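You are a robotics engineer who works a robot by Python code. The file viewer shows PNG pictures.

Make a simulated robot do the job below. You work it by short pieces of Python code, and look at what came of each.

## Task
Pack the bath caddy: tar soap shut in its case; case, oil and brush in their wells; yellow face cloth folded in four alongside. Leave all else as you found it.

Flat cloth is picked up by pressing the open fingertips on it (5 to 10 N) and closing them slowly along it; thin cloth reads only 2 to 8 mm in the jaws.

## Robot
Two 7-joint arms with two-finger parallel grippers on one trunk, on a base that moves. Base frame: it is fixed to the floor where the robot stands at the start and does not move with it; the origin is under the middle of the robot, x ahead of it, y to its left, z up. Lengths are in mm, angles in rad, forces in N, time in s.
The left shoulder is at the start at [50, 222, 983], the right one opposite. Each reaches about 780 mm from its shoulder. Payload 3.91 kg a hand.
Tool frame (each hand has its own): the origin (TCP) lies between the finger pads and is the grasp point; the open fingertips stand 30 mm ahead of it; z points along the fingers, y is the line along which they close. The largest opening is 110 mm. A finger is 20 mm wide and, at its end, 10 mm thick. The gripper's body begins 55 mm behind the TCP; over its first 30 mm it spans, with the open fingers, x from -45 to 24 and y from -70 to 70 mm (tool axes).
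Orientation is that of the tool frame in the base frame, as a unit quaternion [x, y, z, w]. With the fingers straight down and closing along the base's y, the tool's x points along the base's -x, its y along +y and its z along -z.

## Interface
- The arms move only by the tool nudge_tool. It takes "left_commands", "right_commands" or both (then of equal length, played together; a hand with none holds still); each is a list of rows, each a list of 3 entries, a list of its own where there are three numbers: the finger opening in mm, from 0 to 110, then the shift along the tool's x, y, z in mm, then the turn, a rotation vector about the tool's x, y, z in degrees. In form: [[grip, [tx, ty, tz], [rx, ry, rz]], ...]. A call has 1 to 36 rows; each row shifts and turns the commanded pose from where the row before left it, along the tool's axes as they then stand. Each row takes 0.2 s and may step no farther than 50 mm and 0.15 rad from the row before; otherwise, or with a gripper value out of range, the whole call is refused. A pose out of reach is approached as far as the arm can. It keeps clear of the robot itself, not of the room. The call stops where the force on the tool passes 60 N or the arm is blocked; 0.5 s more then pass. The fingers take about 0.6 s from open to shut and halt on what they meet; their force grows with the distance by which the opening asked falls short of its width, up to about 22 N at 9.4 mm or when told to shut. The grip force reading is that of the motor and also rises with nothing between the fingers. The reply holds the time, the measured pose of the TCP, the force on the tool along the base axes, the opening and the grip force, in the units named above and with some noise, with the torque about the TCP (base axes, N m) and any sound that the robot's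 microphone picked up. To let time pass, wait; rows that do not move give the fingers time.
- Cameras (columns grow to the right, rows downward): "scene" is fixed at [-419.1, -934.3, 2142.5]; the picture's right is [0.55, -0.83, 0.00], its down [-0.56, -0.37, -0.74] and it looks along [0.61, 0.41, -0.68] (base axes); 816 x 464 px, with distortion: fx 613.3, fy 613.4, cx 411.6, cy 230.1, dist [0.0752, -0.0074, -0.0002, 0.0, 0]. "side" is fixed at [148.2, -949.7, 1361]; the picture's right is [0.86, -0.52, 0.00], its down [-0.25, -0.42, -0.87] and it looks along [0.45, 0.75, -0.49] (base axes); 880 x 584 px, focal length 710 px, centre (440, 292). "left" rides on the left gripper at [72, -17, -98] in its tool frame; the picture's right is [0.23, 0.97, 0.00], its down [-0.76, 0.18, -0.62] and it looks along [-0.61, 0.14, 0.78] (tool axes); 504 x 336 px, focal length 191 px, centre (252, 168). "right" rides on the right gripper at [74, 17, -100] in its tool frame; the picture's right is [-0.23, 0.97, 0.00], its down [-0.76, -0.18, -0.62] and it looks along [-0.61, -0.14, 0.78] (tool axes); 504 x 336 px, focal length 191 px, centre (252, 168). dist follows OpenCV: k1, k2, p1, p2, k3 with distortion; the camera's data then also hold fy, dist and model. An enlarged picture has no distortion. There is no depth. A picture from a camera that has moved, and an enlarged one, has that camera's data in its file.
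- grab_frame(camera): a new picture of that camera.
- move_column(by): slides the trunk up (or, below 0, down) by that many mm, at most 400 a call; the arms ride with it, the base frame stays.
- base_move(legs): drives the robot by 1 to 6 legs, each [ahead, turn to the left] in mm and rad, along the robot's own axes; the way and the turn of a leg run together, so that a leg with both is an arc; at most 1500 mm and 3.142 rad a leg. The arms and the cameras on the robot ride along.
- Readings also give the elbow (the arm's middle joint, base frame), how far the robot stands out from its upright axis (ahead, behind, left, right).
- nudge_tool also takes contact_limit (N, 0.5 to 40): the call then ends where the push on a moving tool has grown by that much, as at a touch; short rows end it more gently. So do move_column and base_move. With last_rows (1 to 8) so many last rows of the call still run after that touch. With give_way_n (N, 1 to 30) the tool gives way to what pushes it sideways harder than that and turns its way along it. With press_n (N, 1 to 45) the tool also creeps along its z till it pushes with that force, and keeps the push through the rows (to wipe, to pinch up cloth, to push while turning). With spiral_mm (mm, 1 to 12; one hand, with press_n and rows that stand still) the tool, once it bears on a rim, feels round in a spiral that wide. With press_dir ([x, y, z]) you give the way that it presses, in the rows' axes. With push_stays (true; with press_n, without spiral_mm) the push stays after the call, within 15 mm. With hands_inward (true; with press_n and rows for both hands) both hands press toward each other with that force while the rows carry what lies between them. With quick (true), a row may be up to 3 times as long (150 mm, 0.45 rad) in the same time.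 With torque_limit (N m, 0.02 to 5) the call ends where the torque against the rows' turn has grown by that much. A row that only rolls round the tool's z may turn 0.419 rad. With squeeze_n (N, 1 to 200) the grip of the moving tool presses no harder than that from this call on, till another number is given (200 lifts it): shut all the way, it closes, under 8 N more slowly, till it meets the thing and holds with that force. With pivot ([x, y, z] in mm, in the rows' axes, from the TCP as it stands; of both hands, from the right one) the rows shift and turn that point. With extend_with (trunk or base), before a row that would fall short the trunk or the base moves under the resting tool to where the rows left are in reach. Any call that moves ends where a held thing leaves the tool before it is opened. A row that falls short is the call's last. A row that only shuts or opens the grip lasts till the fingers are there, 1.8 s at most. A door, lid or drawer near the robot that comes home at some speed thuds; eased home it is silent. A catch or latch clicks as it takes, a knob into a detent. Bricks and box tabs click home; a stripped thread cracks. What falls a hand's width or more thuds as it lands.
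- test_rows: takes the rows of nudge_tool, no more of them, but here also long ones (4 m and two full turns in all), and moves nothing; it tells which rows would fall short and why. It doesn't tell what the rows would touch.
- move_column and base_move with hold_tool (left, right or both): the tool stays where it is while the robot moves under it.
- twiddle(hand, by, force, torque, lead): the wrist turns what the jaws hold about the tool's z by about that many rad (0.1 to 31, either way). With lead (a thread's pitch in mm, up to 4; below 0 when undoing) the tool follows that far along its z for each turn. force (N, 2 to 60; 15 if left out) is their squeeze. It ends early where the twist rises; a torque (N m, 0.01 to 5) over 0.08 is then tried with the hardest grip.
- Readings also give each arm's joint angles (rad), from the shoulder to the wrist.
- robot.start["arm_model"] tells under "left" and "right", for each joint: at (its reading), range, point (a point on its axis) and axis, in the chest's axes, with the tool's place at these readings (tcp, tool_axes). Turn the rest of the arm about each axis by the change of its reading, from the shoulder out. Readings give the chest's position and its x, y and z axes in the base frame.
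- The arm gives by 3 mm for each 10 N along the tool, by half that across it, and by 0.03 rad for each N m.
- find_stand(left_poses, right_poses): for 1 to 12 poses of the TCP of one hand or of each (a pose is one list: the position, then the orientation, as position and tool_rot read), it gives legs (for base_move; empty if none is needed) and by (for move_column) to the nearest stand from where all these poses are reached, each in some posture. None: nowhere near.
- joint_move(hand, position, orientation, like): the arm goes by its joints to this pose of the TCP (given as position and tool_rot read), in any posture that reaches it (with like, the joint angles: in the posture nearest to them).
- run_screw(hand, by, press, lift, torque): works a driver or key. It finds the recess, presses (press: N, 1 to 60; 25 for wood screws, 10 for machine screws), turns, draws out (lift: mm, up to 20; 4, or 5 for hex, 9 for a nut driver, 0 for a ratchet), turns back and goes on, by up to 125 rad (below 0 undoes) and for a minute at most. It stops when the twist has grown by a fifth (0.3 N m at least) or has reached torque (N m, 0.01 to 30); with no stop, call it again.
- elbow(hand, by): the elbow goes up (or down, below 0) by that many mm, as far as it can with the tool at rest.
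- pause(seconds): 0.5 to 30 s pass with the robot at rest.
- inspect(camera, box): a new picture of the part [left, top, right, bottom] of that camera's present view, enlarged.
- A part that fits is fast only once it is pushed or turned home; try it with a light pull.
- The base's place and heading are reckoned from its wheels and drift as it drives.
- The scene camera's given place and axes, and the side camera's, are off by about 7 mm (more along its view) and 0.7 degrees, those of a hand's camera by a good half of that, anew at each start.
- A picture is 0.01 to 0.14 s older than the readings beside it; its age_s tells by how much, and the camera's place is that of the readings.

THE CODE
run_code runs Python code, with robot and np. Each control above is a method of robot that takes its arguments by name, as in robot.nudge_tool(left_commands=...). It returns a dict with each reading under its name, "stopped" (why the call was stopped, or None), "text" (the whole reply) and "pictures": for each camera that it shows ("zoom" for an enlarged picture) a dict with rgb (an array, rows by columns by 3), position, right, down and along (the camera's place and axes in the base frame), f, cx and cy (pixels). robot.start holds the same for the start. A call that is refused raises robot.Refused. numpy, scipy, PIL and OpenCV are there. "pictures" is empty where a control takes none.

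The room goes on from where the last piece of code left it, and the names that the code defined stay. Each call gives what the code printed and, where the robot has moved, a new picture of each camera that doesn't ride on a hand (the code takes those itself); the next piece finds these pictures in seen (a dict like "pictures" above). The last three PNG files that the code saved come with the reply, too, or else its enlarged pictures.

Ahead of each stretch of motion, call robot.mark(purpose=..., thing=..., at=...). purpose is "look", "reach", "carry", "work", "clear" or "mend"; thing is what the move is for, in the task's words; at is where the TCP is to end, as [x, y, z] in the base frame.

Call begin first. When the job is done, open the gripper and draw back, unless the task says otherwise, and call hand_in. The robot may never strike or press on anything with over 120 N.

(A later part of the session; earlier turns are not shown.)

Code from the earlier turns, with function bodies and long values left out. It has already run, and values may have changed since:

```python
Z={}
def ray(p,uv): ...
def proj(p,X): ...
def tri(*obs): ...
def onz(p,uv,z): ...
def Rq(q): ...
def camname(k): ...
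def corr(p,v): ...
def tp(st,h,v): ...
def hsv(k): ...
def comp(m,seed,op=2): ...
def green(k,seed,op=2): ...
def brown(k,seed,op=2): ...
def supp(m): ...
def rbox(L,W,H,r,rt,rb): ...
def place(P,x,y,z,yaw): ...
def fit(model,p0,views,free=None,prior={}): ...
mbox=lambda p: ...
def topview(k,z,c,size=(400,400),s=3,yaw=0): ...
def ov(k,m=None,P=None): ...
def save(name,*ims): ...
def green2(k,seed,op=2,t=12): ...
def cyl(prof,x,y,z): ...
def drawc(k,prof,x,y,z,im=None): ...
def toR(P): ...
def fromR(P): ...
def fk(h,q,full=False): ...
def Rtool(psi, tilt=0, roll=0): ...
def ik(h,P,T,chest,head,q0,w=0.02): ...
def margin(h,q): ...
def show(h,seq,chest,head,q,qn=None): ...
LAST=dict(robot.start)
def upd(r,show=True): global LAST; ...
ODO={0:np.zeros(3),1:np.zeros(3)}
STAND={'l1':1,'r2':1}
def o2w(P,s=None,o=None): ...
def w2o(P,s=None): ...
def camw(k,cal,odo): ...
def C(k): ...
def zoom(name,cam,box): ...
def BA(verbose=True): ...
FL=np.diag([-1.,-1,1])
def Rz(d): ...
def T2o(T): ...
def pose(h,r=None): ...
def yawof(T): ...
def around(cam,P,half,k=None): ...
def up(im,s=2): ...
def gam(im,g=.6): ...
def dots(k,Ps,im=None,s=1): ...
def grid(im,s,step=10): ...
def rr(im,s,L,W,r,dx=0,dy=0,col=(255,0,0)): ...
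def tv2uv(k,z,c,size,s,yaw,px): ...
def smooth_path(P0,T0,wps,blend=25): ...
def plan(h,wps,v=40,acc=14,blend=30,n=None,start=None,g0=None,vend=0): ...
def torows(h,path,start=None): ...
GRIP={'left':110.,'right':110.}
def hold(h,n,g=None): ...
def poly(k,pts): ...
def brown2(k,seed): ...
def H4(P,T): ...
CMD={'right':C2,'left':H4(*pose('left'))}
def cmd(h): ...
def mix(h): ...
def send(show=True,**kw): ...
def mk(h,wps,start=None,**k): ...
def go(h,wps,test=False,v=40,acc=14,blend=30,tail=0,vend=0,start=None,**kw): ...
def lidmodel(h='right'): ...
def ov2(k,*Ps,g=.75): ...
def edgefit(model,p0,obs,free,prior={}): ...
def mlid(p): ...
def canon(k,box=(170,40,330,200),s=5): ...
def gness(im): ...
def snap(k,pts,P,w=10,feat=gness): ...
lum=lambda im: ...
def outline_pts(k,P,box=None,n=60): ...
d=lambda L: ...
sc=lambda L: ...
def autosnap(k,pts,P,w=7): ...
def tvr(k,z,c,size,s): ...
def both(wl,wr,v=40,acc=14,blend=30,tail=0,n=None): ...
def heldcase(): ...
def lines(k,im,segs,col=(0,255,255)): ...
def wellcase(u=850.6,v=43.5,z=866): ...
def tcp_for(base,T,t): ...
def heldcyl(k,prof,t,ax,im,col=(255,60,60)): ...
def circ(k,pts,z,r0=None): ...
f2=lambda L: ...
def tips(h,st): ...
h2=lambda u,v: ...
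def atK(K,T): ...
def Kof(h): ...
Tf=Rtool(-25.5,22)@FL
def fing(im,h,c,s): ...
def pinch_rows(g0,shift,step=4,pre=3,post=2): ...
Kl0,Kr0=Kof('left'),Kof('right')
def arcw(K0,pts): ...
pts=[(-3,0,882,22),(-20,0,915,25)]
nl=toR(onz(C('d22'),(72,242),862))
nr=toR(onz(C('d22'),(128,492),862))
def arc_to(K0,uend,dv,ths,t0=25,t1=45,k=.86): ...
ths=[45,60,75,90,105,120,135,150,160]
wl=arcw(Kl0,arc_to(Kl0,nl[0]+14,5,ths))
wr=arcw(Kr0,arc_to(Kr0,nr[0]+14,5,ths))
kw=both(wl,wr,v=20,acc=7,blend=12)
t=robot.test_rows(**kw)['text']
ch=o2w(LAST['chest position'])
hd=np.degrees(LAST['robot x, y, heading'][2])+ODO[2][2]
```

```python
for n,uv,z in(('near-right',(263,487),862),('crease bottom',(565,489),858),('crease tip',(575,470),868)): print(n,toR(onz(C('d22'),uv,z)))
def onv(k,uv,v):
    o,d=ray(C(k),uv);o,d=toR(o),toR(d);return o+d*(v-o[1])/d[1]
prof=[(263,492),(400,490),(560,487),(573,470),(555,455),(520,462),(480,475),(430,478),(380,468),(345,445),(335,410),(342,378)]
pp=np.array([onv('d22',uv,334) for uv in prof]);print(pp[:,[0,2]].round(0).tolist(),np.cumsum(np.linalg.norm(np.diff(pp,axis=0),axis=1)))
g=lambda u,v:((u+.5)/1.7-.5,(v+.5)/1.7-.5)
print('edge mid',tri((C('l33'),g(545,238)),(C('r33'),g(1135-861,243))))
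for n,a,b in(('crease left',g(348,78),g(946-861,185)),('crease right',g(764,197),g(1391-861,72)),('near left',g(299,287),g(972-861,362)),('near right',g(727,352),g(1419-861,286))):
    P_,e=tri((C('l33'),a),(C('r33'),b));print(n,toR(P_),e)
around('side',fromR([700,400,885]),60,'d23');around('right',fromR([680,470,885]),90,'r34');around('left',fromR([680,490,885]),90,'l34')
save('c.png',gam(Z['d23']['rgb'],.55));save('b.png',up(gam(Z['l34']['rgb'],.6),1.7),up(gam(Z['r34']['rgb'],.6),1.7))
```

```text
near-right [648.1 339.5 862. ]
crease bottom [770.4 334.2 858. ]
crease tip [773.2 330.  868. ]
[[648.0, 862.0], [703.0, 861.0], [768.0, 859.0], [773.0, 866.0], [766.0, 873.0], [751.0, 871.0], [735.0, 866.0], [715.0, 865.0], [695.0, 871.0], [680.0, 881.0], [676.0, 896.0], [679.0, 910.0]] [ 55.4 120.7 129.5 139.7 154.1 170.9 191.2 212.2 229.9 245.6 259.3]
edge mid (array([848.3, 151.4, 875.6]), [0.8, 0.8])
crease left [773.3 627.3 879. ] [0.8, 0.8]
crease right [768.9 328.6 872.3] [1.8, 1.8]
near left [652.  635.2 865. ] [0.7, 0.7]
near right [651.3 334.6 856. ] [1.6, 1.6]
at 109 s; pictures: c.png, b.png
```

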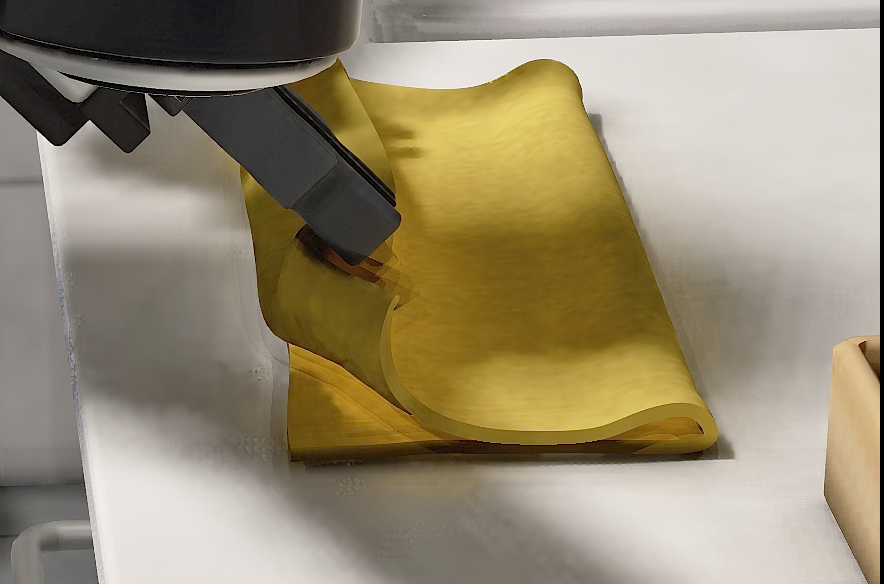

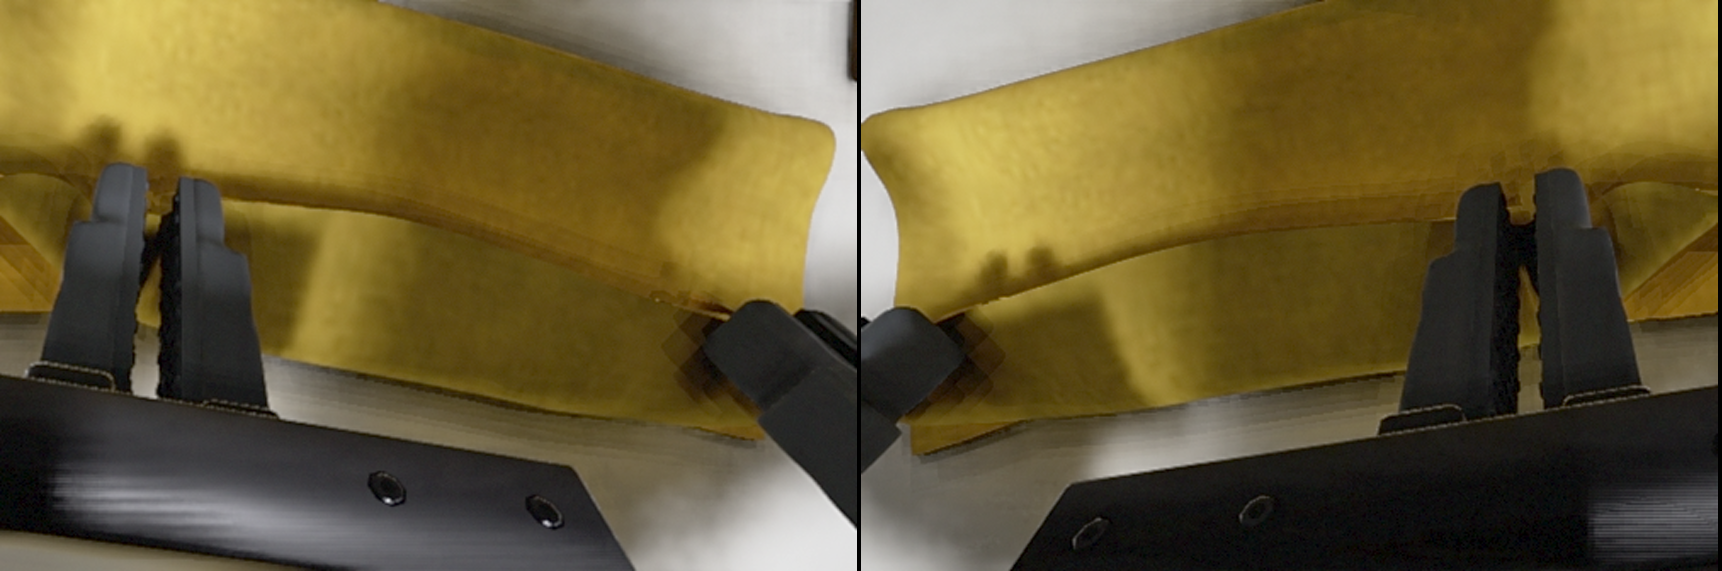

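```python
def wK(v,pts): return [(atK([u,v,z],Rtool(-25.5,t)@FL),Rtool(-25.5,t)@FL,0) for u,z,t in pts]
up_=[(740,950,46),(814,1000,48)];dn_=[(790,982,48),(738,930,46)];fin=[(700,892,44),(672,880,42),(652,877,40)]
kw=both(wK(575,[(u+2,z,t) for u,z,t in up_+dn_+fin]),wK(392,up_+dn_+fin),v=24,acc=8,blend=8);print(len(kw['left_commands']),robot.test_rows(**kw)['text'])
```

```text
19 every row is in reach
at 109 s; pictures: scene, side
```

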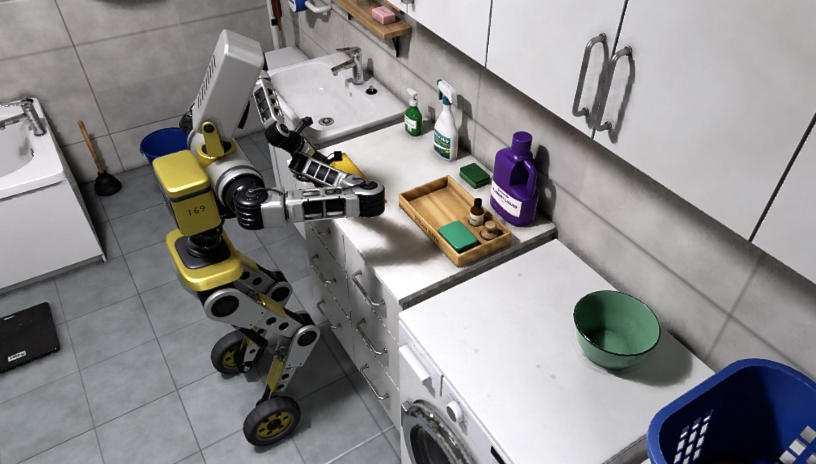

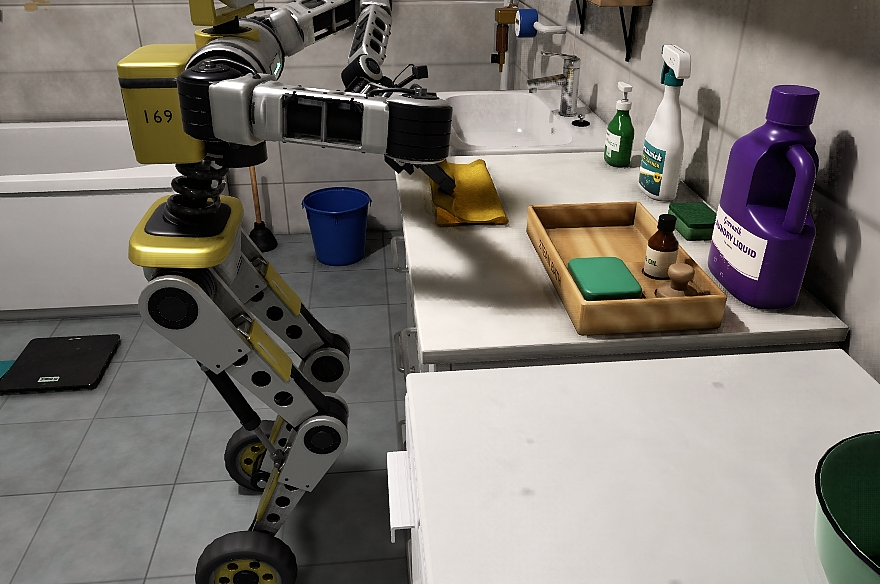

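```python
robot.mark(purpose='mend',thing='re-lay the first fold of the yellow face cloth so the edges meet',at=w2o(atK([814,387,1000],Rtool(-25.5,48)@FL)).tolist())
VL,VR=585,387
r=send(**both(wK(VL,[(u+2,z,t) for u,z,t in up_]),wK(VR,up_),v=20,acc=7,blend=15))
def looks(c=(740,430,900),half=90):
    for h in('left','right'): Z[h[0]+'33']=robot.grab_frame(camera=h)['pictures'][h];STAND[h[0]+'33']=2
    around('side',fromR(c),half,'d23');around('scene',fromR([c[0],480,880]),130,'s22')
    im=gam(Z['d23']['rgb'],.6).copy()
    lines('d23',im,[((u,334,858),(u,314,858)) for u in range(600,901,50)]+[((u,334,858),(u,324,858)) for u in range(600,901,10)],(0,90,255))
    save('b.png',up(gam(Z['l33']['rgb'],.8),1.7),up(gam(Z['r33']['rgb'],.8),1.7));save('c.png',im,Z['s22']['rgb']);print(Kof('left'),Kof('right'))
looks((760,400,920),100)
```

```text
left 12 rows; world [ 971.8  191.3 1026.7] room [ 799.9  584.  1026.7] yaw 154.1 zaxis [0.668, -0.325, -0.669] F [-0.6, -2.6, -1.0] tq [-0.03, 0.02, -0.02] gap 6.6 3.3 q [2.07, 0.68, -2.0, 2.0, -2.13, 1.13, 1.5]
right 12 rows; world [ 887.9   14.1 1027.2] room [ 798.8  388.  1027.2] yaw 154.3 zaxis [0.668, -0.322, -0.671] F [0.5, 2.4, -0.1] tq [0.04, -0.03, 0.02] gap 6.9 2.8 q [1.7, 0.47, -1.57, 1.89, -2.27, 1.48, 1.46]
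left joints allow a turn about the tool's z of: [4.712, -2.269] | right joints allow a turn about the tool's z of: [2.094, -4.887] | stops so far: 1 t 111.8
   meas-cmd [-0.9 -0.8 -0.8] 0.0064
   meas-cmd [ 0.7  0.6 -0.3] 0.0046
[815.5 583.8 999.2] [814.3 387.8 999.7]
at 112 s; pictures: scene, side, b.png, c.png
```

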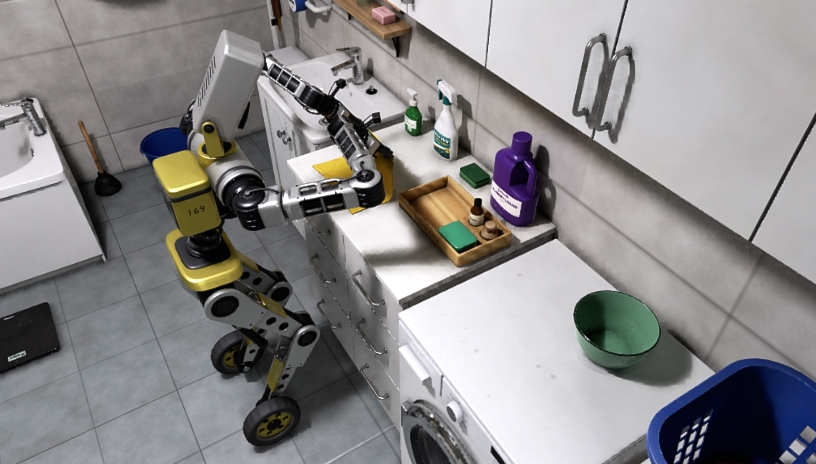

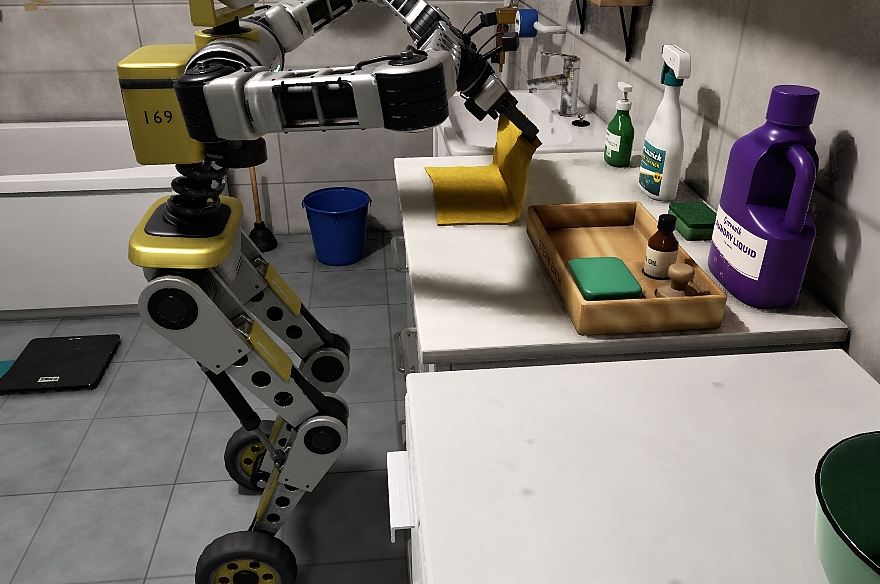

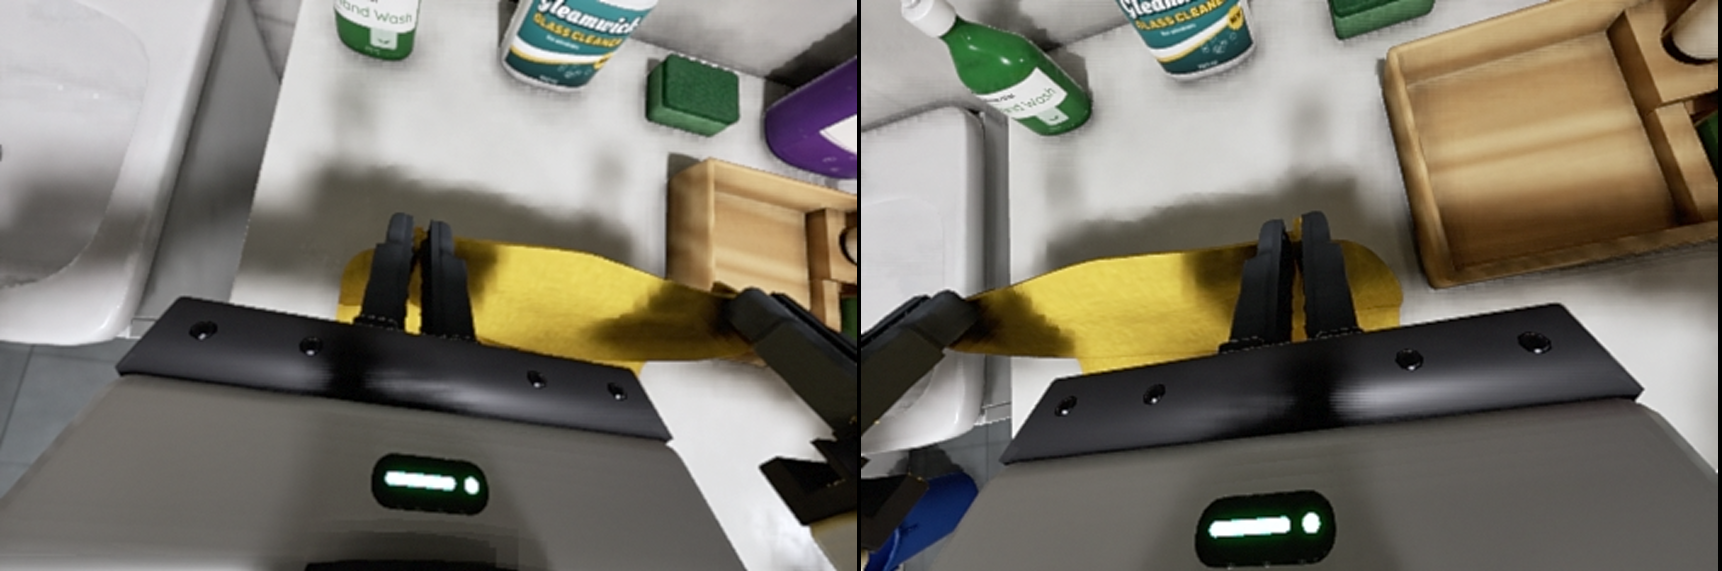

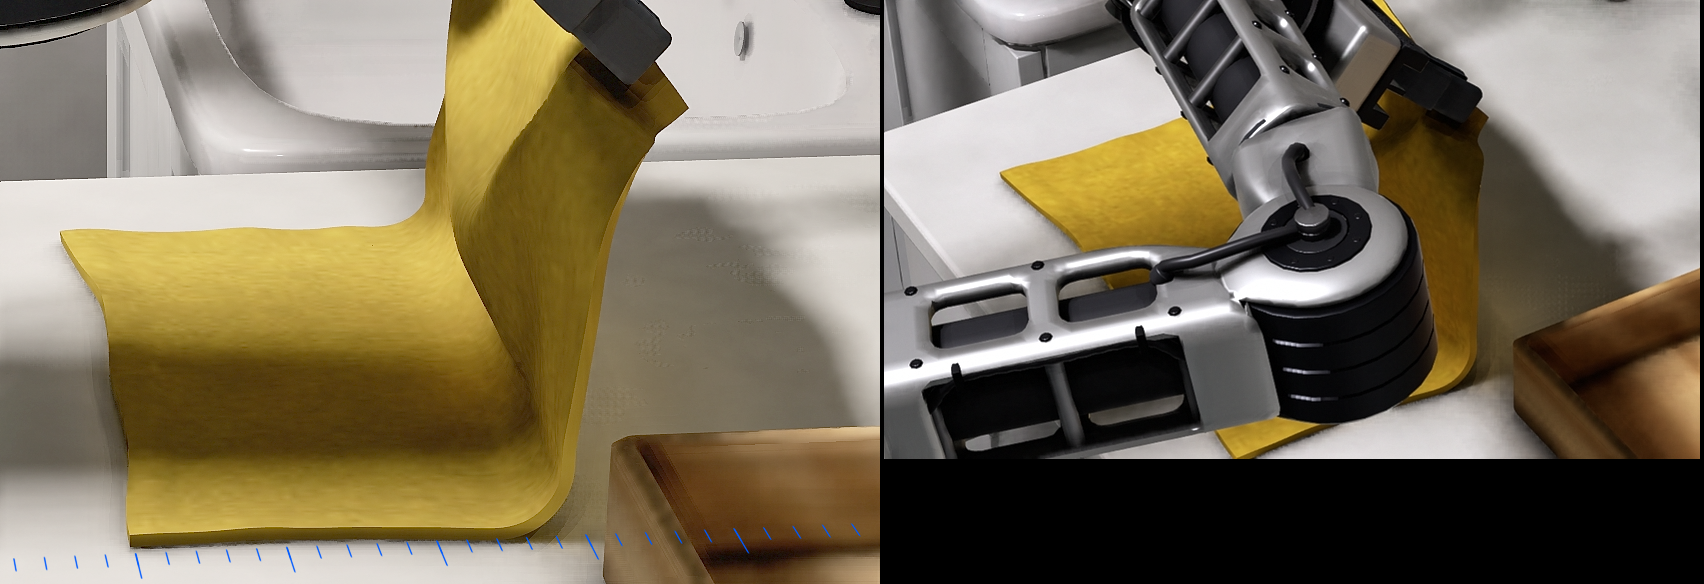

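```python
robot.mark(purpose='work',thing='fold the yellow face cloth in half',at=w2o(atK([655,388,878],Rtool(-25.5,42)@FL)).tolist())
VL,VR=583.5,388.5
dn_=[(795,975,48),(738,922,46)]
r=send(**both(wK(VL,[(u+2,z,t) for u,z,t in dn_]),wK(VR,dn_),v=15,acc=6,blend=15))
looks((740,400,890),75)
```

```text
left 10 rows; world [903.9 221.9 949. ] room [725.4 583.1 949. ] yaw 154.1 zaxis [0.648, -0.314, -0.694] F [0.2, -1.1, -0.3] tq [-0.02, 0.03, -0.01] gap 6.4 3.3 q [1.94, 0.71, -2.08, 2.28, -2.38, 1.25, 1.78]
right 10 rows; world [820.   47.3 948.8] room [723.2 389.4 948.8] yaw 154.6 zaxis [0.649, -0.309, -0.695] F [-0.5, 0.6, 0.0] tq [0.02, 0.0, 0.02] gap 6.8 2.5 q [1.56, 0.48, -1.67, 2.15, -2.43, 1.59, 1.7]
left joints allow a turn about the tool's z of: [5.061, -2.094] | right joints allow a turn about the tool's z of: [1.745, -5.411] | stops so far: 1 t 114.8
   meas-cmd [-0.2 -0.5 -1. ] 0.0071
   meas-cmd [ 0.1  0.8 -1.2] 0.0021
[740.1 582.9 921. ] [737.8 389.3 920.8]
at 115 s; pictures: scene, side, b.png, c.png
```

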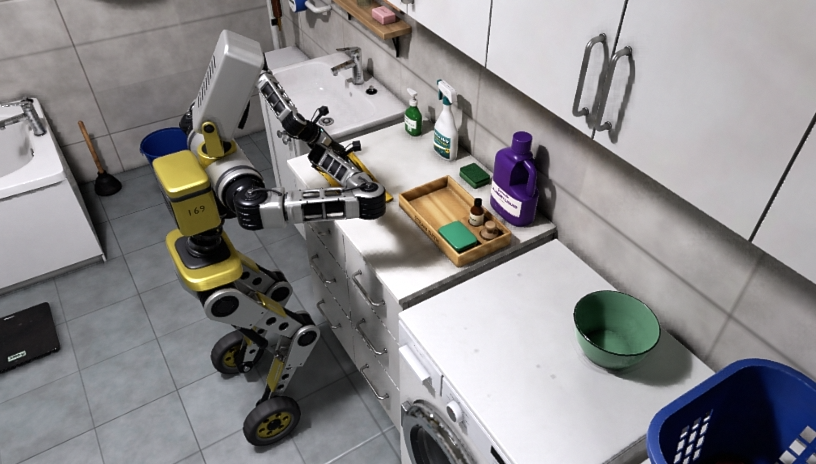

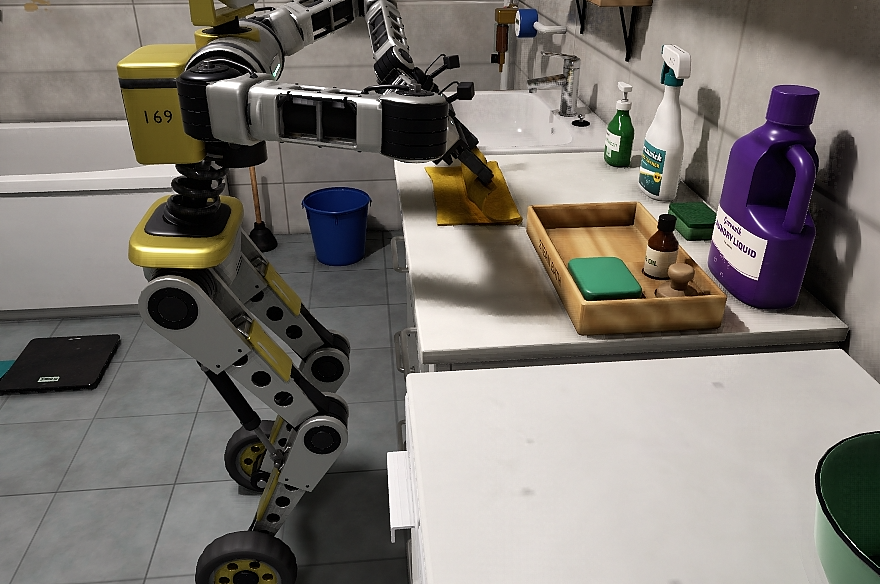

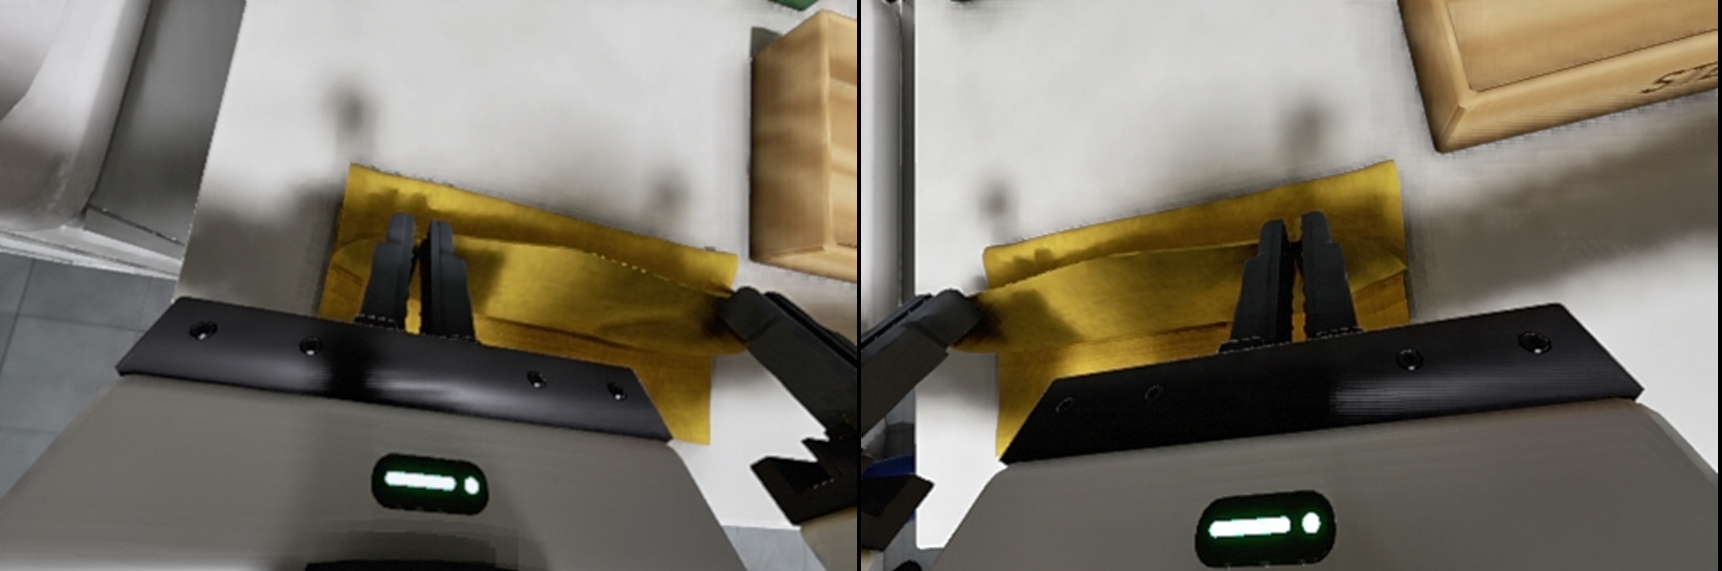

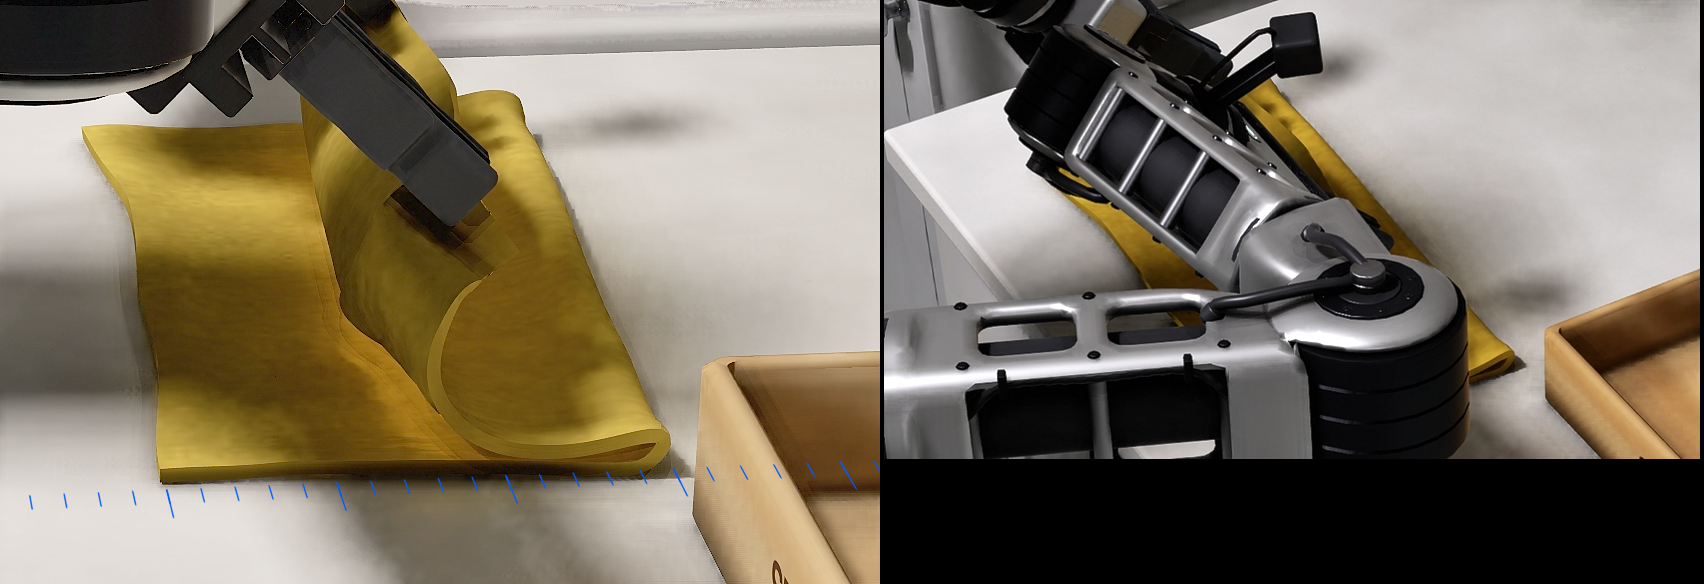

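```python
dn_=[(712,903,48),(682,890,48)]
kw=both(wK(VL,[(u+2,z,t) for u,z,t in dn_]),wK(VR,dn_),v=11,acc=5,blend=12);t=robot.test_rows(**kw)['text'];print(t);assert 'every row' in t
r=send(**kw)
looks((720,400,880),75)
```

```text
every row is in reach
left 8 rows; world [850.8 246.9 917.6] room [666.8 583.3 917.6] yaw 154.2 zaxis [0.666, -0.323, -0.672] F [-0.3, -1.1, -0.1] tq [0.0, 0.01, -0.01] gap 6.5 4.0 q [1.85, 0.7, -2.16, 2.48, -2.59, 1.41, 2.0]
right 8 rows; world [768.5  70.4 917. ] room [666.7 388.6 917. ] yaw 154.6 zaxis [0.67, -0.32, -0.67] F [-0.6, 0.5, 0.0] tq [0.02, -0.03, 0.02] gap 6.8 3.0 q [1.52, 0.44, -1.8, 2.32, -2.57, 1.71, 1.91]
left joints allow a turn about the tool's z of: [5.411, -1.745] | right joints allow a turn about the tool's z of: [1.396, -5.934] | stops so far: 1 t 116.8
   meas-cmd [-1.6  0.4  0.1] 0.0069
   meas-cmd [ 0.3 -0.2 -0.5] 0.0032
[682.3 583.  890. ] [682.3 388.4 889.5]
at 117 s; pictures: scene, side, b.png, c.png
```

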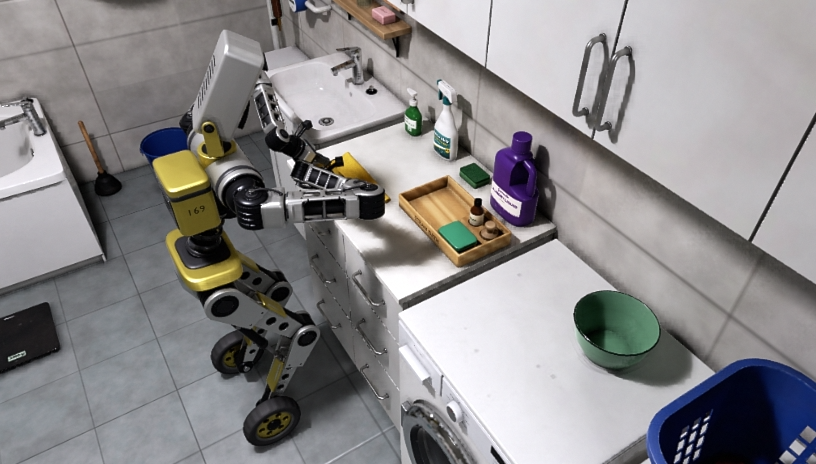

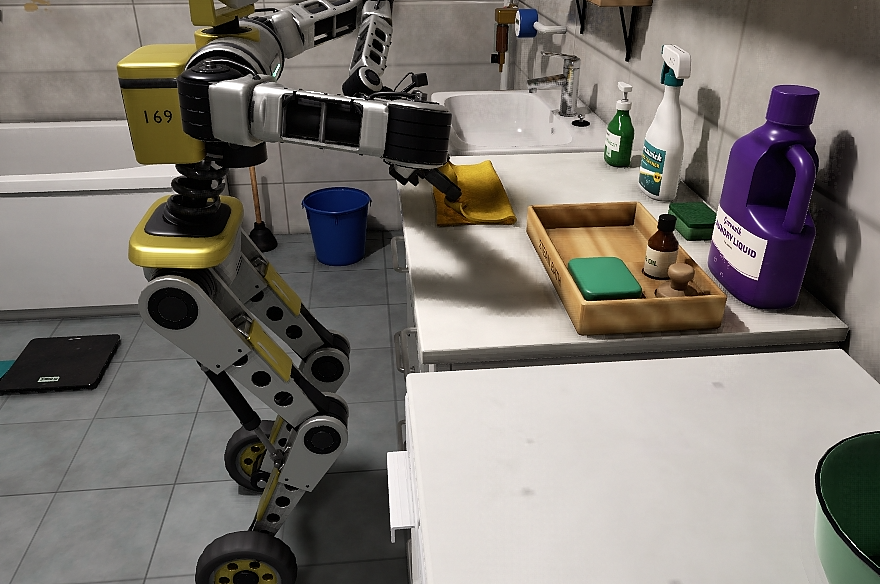

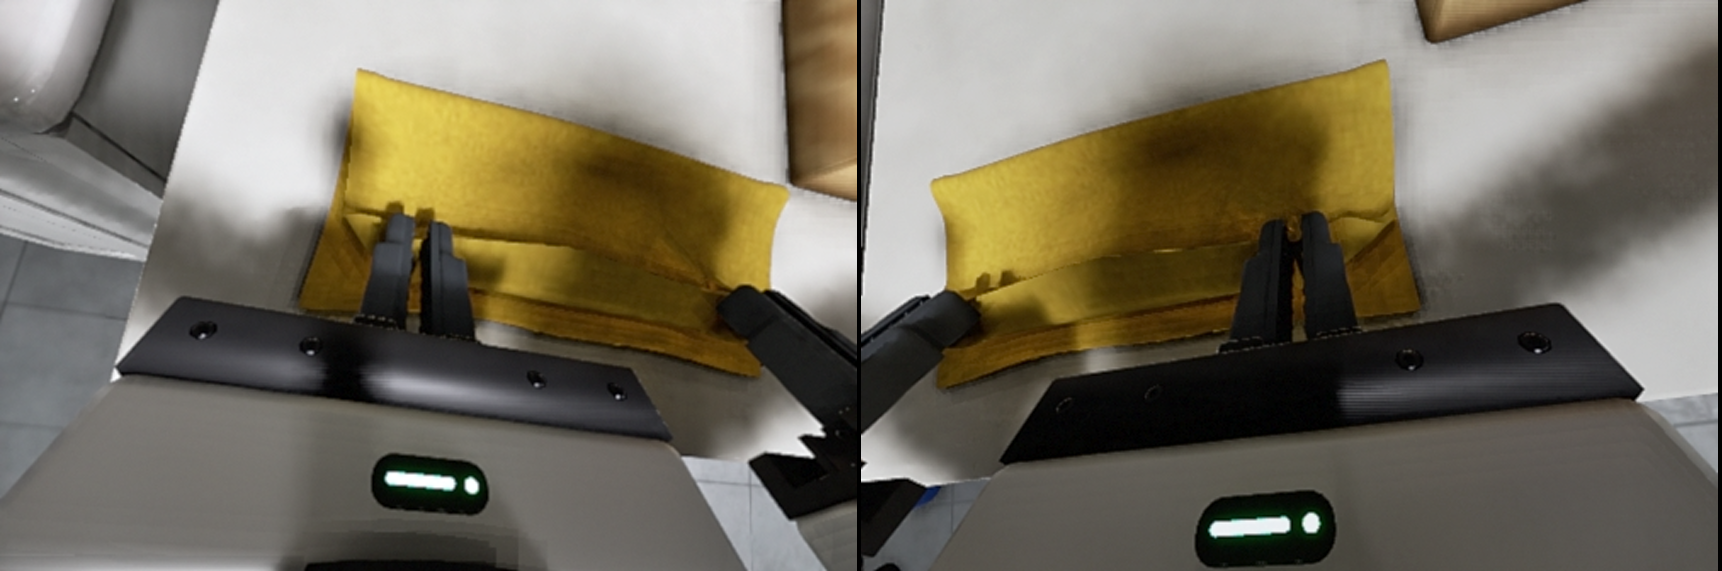

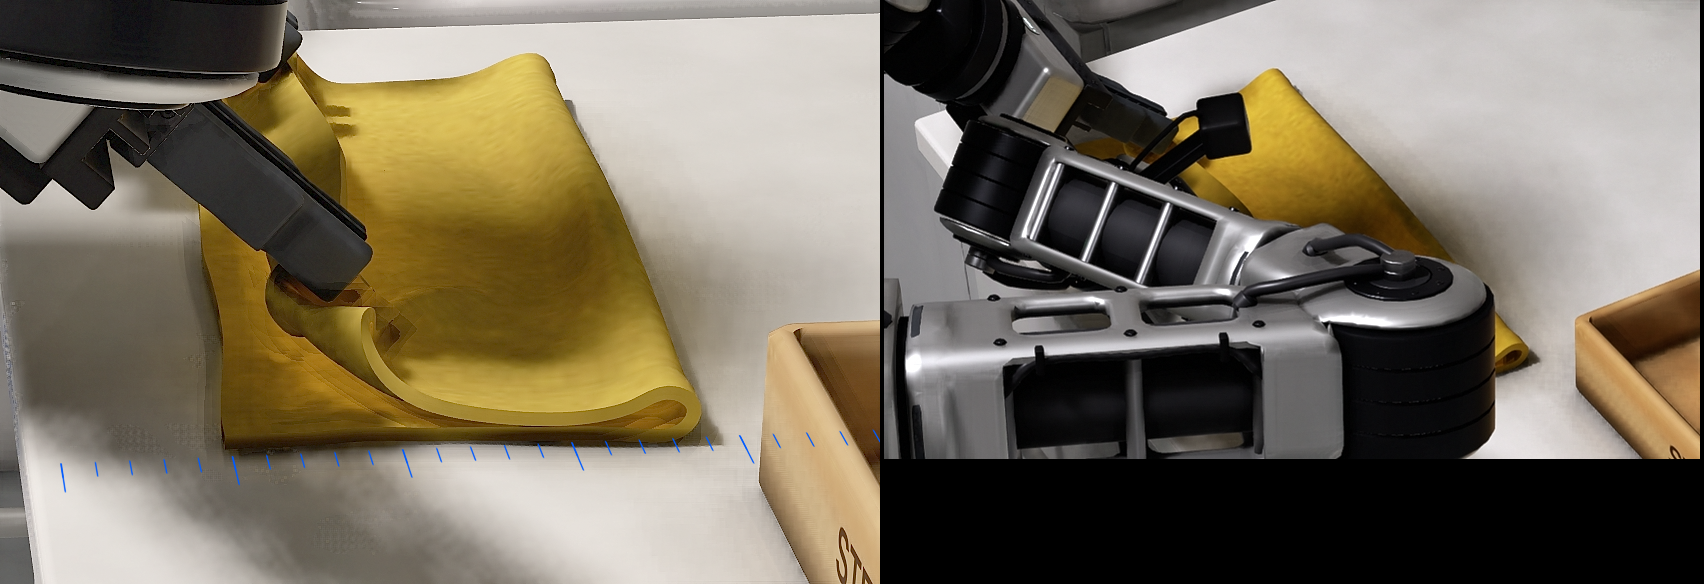

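```python
robot.mark(purpose='clear',thing='yellow face cloth',at=w2o(atK([690,380,965],Rtool(-25.5,22)@FL)).tolist())
def wK2(pts): return [(atK([u,v,z],Rtool(-25.5,t)@FL),Rtool(-25.5,t)@FL,g) for u,v,z,t,g in pts]
GRIP['left']=GRIP['right']=30
kw=both(wK2([(678,585,908,42,36),(690,592,965,22,46)]),wK2([(676,387,908,42,36),(690,380,965,22,46)]),v=24,acc=8,blend=15)
for h in('left','right'): kw[h+'_commands']=[[18,[0,0,0],[0,0,0]],[30,[0,0,0],[0,0,0]]]+kw[h+'_commands']
t=robot.test_rows(**kw)['text'];print(t);assert 'every row' in t
r=send(**kw)
looks((720,400,880),75)
```

```text
every row is in reach
left 10 rows; world [873.7 245.3 995.4] room [688.2 591.5 995.4] yaw 154.1 zaxis [0.338, -0.161, -0.927] F [0.4, 0.2, -0.1] tq [0.0, -0.01, 0.03] gap 45.2 0.0 q [2.11, 0.76, -1.94, 2.17, -1.62, 1.29, 1.38]
right 10 rows; world [784.9  54.1 995.7] room [688.5 380.8 995.7] yaw 154.3 zaxis [0.338, -0.16, -0.927] F [-0.1, 0.0, 0.5] tq [-0.02, -0.03, 0.02] gap 44.5 0.1 q [1.66, 0.51, -1.44, 2.05, -1.81, 1.67, 1.52]
left joints allow a turn about the tool's z of: [4.363, -1.571] | right joints allow a turn about the tool's z of: [1.571, -4.538] | stops so far: 1 t 128.8
   meas-cmd [-0.1 -0.5 -1.2] 0.0072
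   meas-cmd [ 0.7  0.5 -0.9] 0.0035
[690.1 591.6 963.8] [690.5 380.8 964.1]
at 129 s; pictures: scene, side, b.png, c.png
```

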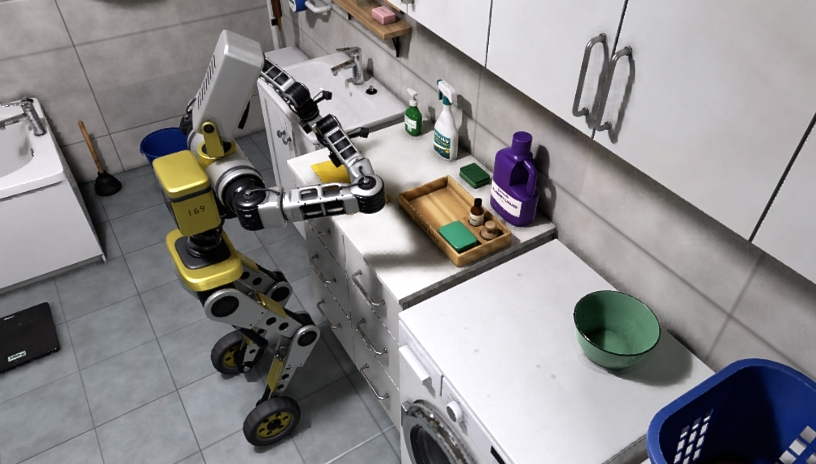

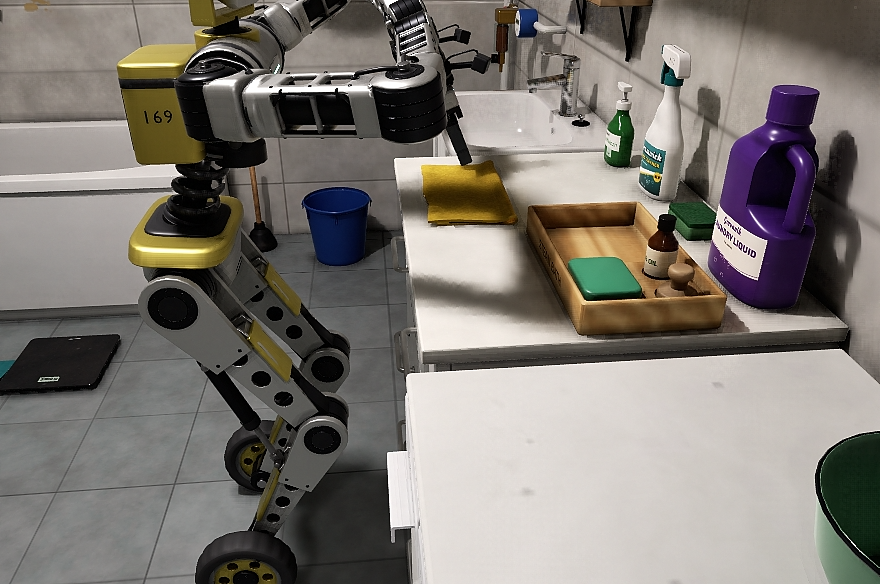

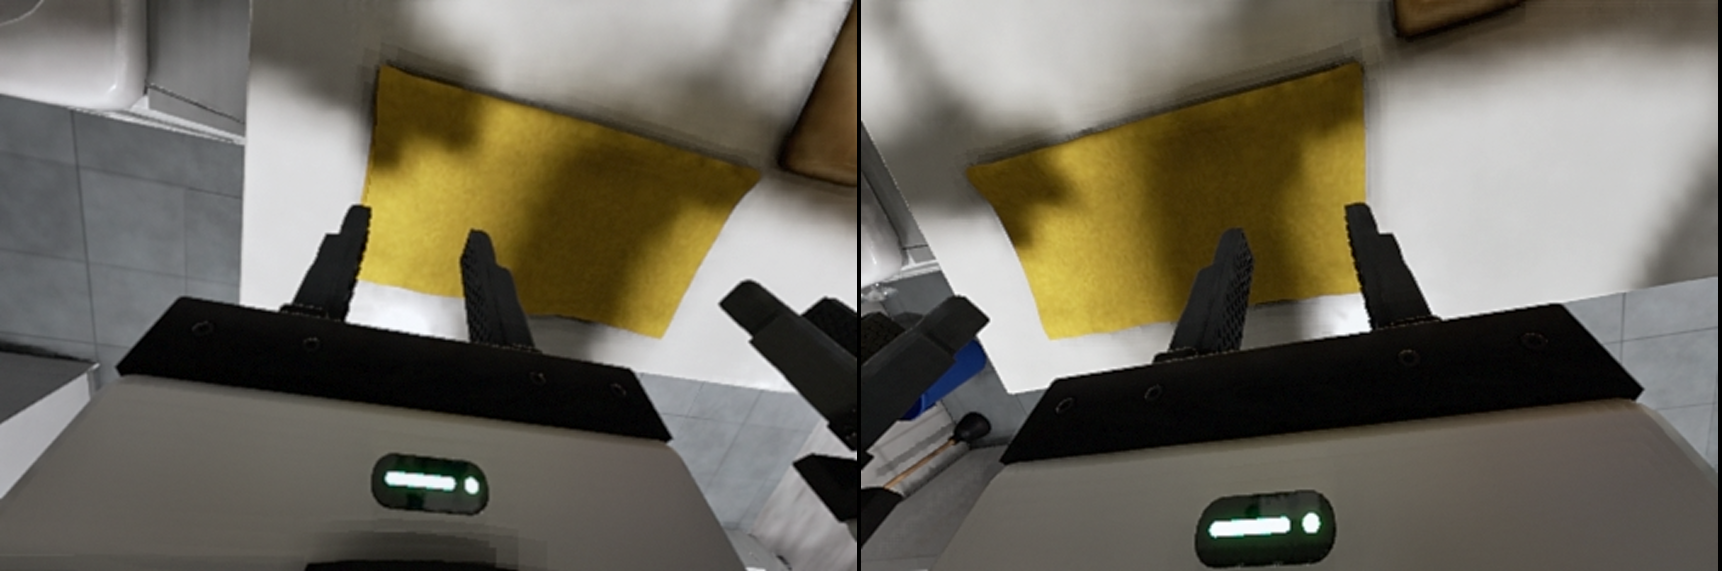

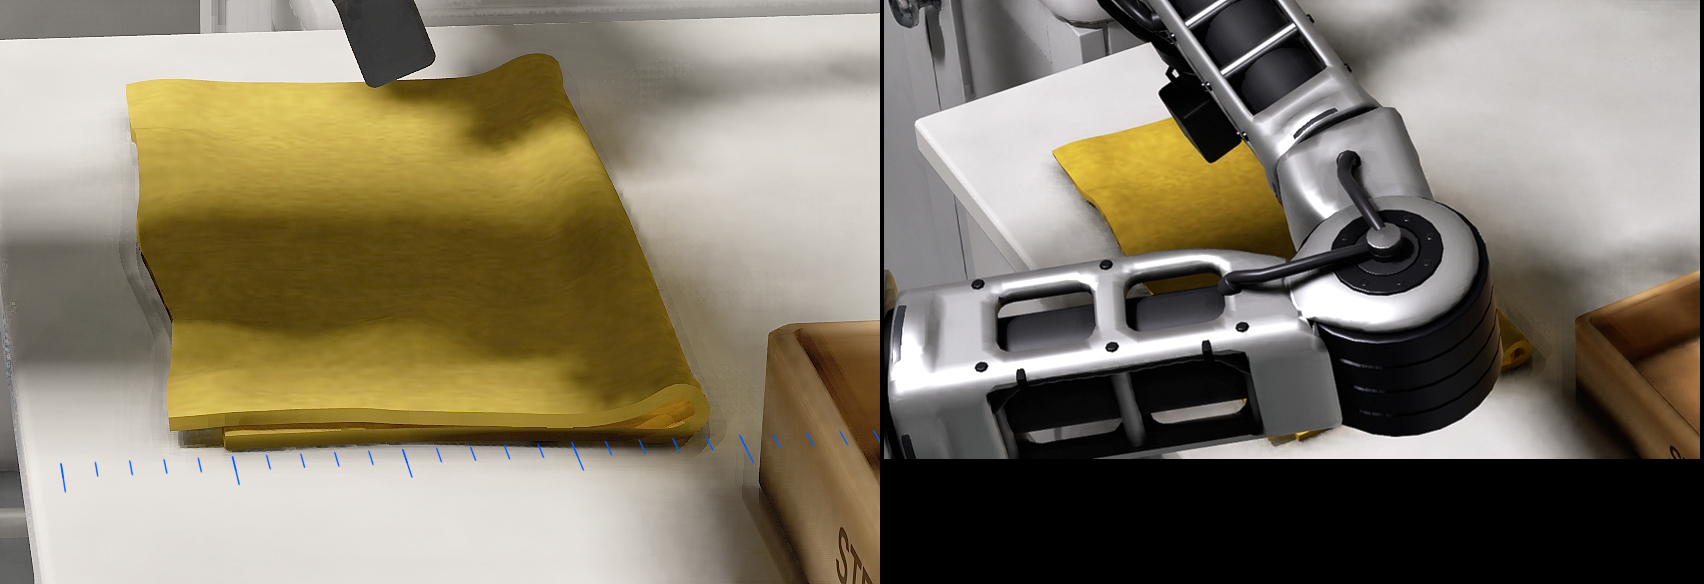

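```python
around('left',fromR([720,560,865]),130,'l35');around('right',fromR([720,400,865]),130,'r35')
save('c.png',grid(gam(tvr('l35',866,(710,560),(200,200),4),.7),4,20),grid(gam(tvr('r35',866,(710,400),(200,200),4),.7),4,20))
KC=np.array([0,0,30.])
def T2(t): return Rtool(-115.5,t)@FL
def atC(K,T): return fromR(K)-T@KC
ch=o2w(LAST['chest position']);q=np.array(LAST['left_joint angles']);qn=np.array([1.6,.5,-1.6,1.5,-1.5,1.4,0])
_=show('left',[(n,toR(atC(K,T2(t))),T2(t)) for n,K,t in(('hov',[716,345,930],0),('pinch',[716,345,866],0),('a',[716,424,962],25),('apex',[716,482,1002],45),('b',[716,557,924],58),('end',[716,601,890],62))],ch,hd,q,qn)
```

```text
hov [1.72, -0.11, -1.64, 1.18, -1.4, 1.55, -0.3] err 0.1 m 0.29 elbow [ 614.4  615.3 1153.1]
pinch [1.6, -0.11, -1.7, 1.18, -1.49, 1.46, -0.29] err 0.0 m 0.29 elbow [ 617.5  614.7 1115.8]
a [1.6, 0.45, -1.44, 1.66, -1.38, 1.3, -0.37] err 0.0 m 0.71 elbow [ 601.   778.2 1120.5]
apex [1.45, 0.78, -1.26, 1.79, -1.17, 1.15, -0.62] err 0.0 m 0.72 elbow [ 549.5  862.2 1089. ]
b [1.11, 1.02, -1.2, 1.75, -0.92, 1.02, -1.15] err 0.0 m 0.77 elbow [ 482.4  911.  1040.1]
end [1.02, 1.08, -1.22, 1.63, -0.75, 1.06, -1.43] err 0.0 m 0.88 elbow [ 461.4  921.7 1033.9]
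at 129 s; pictures: c.png
```

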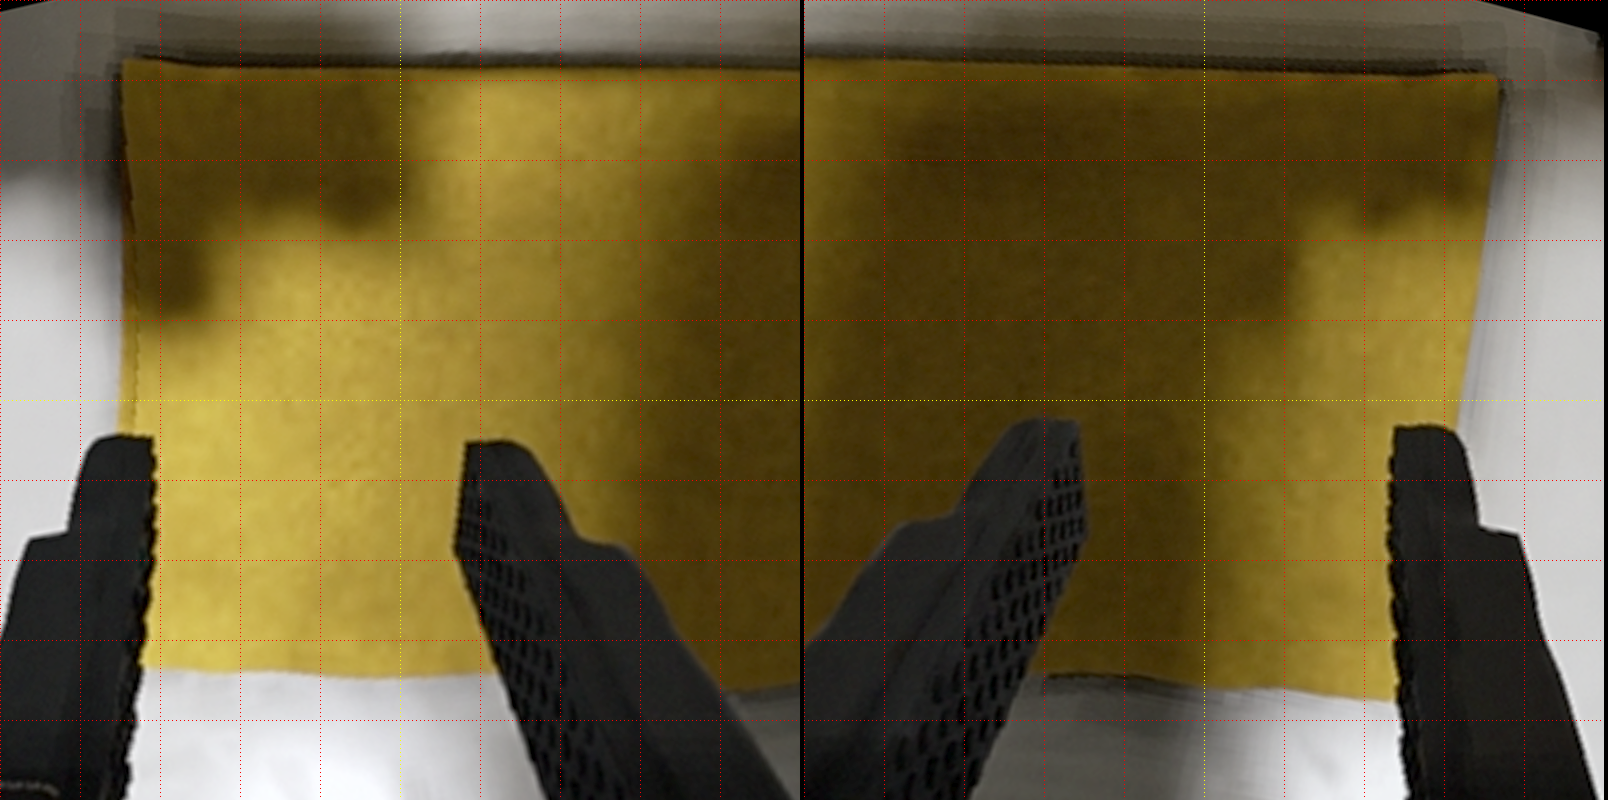

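```python
K2=np.array([714,350,866.]);Tp=Rtool(-25.5,22)@FL
wl=[(atC(K2+[0,12,70],T2(0)),T2(0),60),(atC(K2+[0,0,22],T2(0)),T2(0),60)]
wr=[(atK([700,130,985],Tp),Tp,80)]
kw=both(wl,wr,v=39,acc=13,blend=30);t=robot.test_rows(**kw)['text'];print(t);assert 'every row' in t
robot.mark(purpose='reach',thing='right end of the half-folded yellow face cloth',at=w2o(atC(K2,T2(0))).tolist())
r=send(**kw)
def Cof(h): P,T=pose(h);return toR(P+T@KC)
around('left',fromR([714,350,866]),110,'l35');around('side',fromR([714,350,880]),70,'d23')
save('c.png',fing(grid(gam(tvr('l35',866,(714,360),(120,200),4),.7),4,10),'left',(714,360),4),dots('d23',[o2w(tp(LAST,'left',[x,y,30])) for x in(-10,10) for y in(-40,-30,30,40)]));print(Cof('left'))
```

```text
every row is in reach
left 16 rows; world [794.5  15.1 915.3] room [713.7 349.5 915.3] yaw 64.4 zaxis [-0.004, 0.002, -1.0] F [0.1, -0.1, 0.3] tq [0.01, 0.0, 0.0] gap 59.5 0.1 q [1.72, -0.11, -1.79, 1.2, -1.34, 1.41, -0.3]
right 16 rows; world [ 686.9 -176.1 1015.8] room [ 696.9  130.7 1015.8] yaw 154.4 zaxis [0.339, -0.158, -0.927] F [0.1, 0.2, 0.7] tq [-0.01, -0.01, -0.02] gap 79.2 0.1 q [1.62, 1.31, -1.33, 2.09, -1.68, 1.55, 0.78]
left joints allow a turn about the tool's z of: [2.618, -3.491] | right joints allow a turn about the tool's z of: [2.094, -3.665] | stops so far: 1 t 132.6
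   meas-cmd [-0.5 -0.4 -2.7] 0.0049
   meas-cmd [-0.7  1.1 -0.8] 0.0048
[713.6 349.5 885.3]
at 133 s; pictures: scene, side, c.png
```

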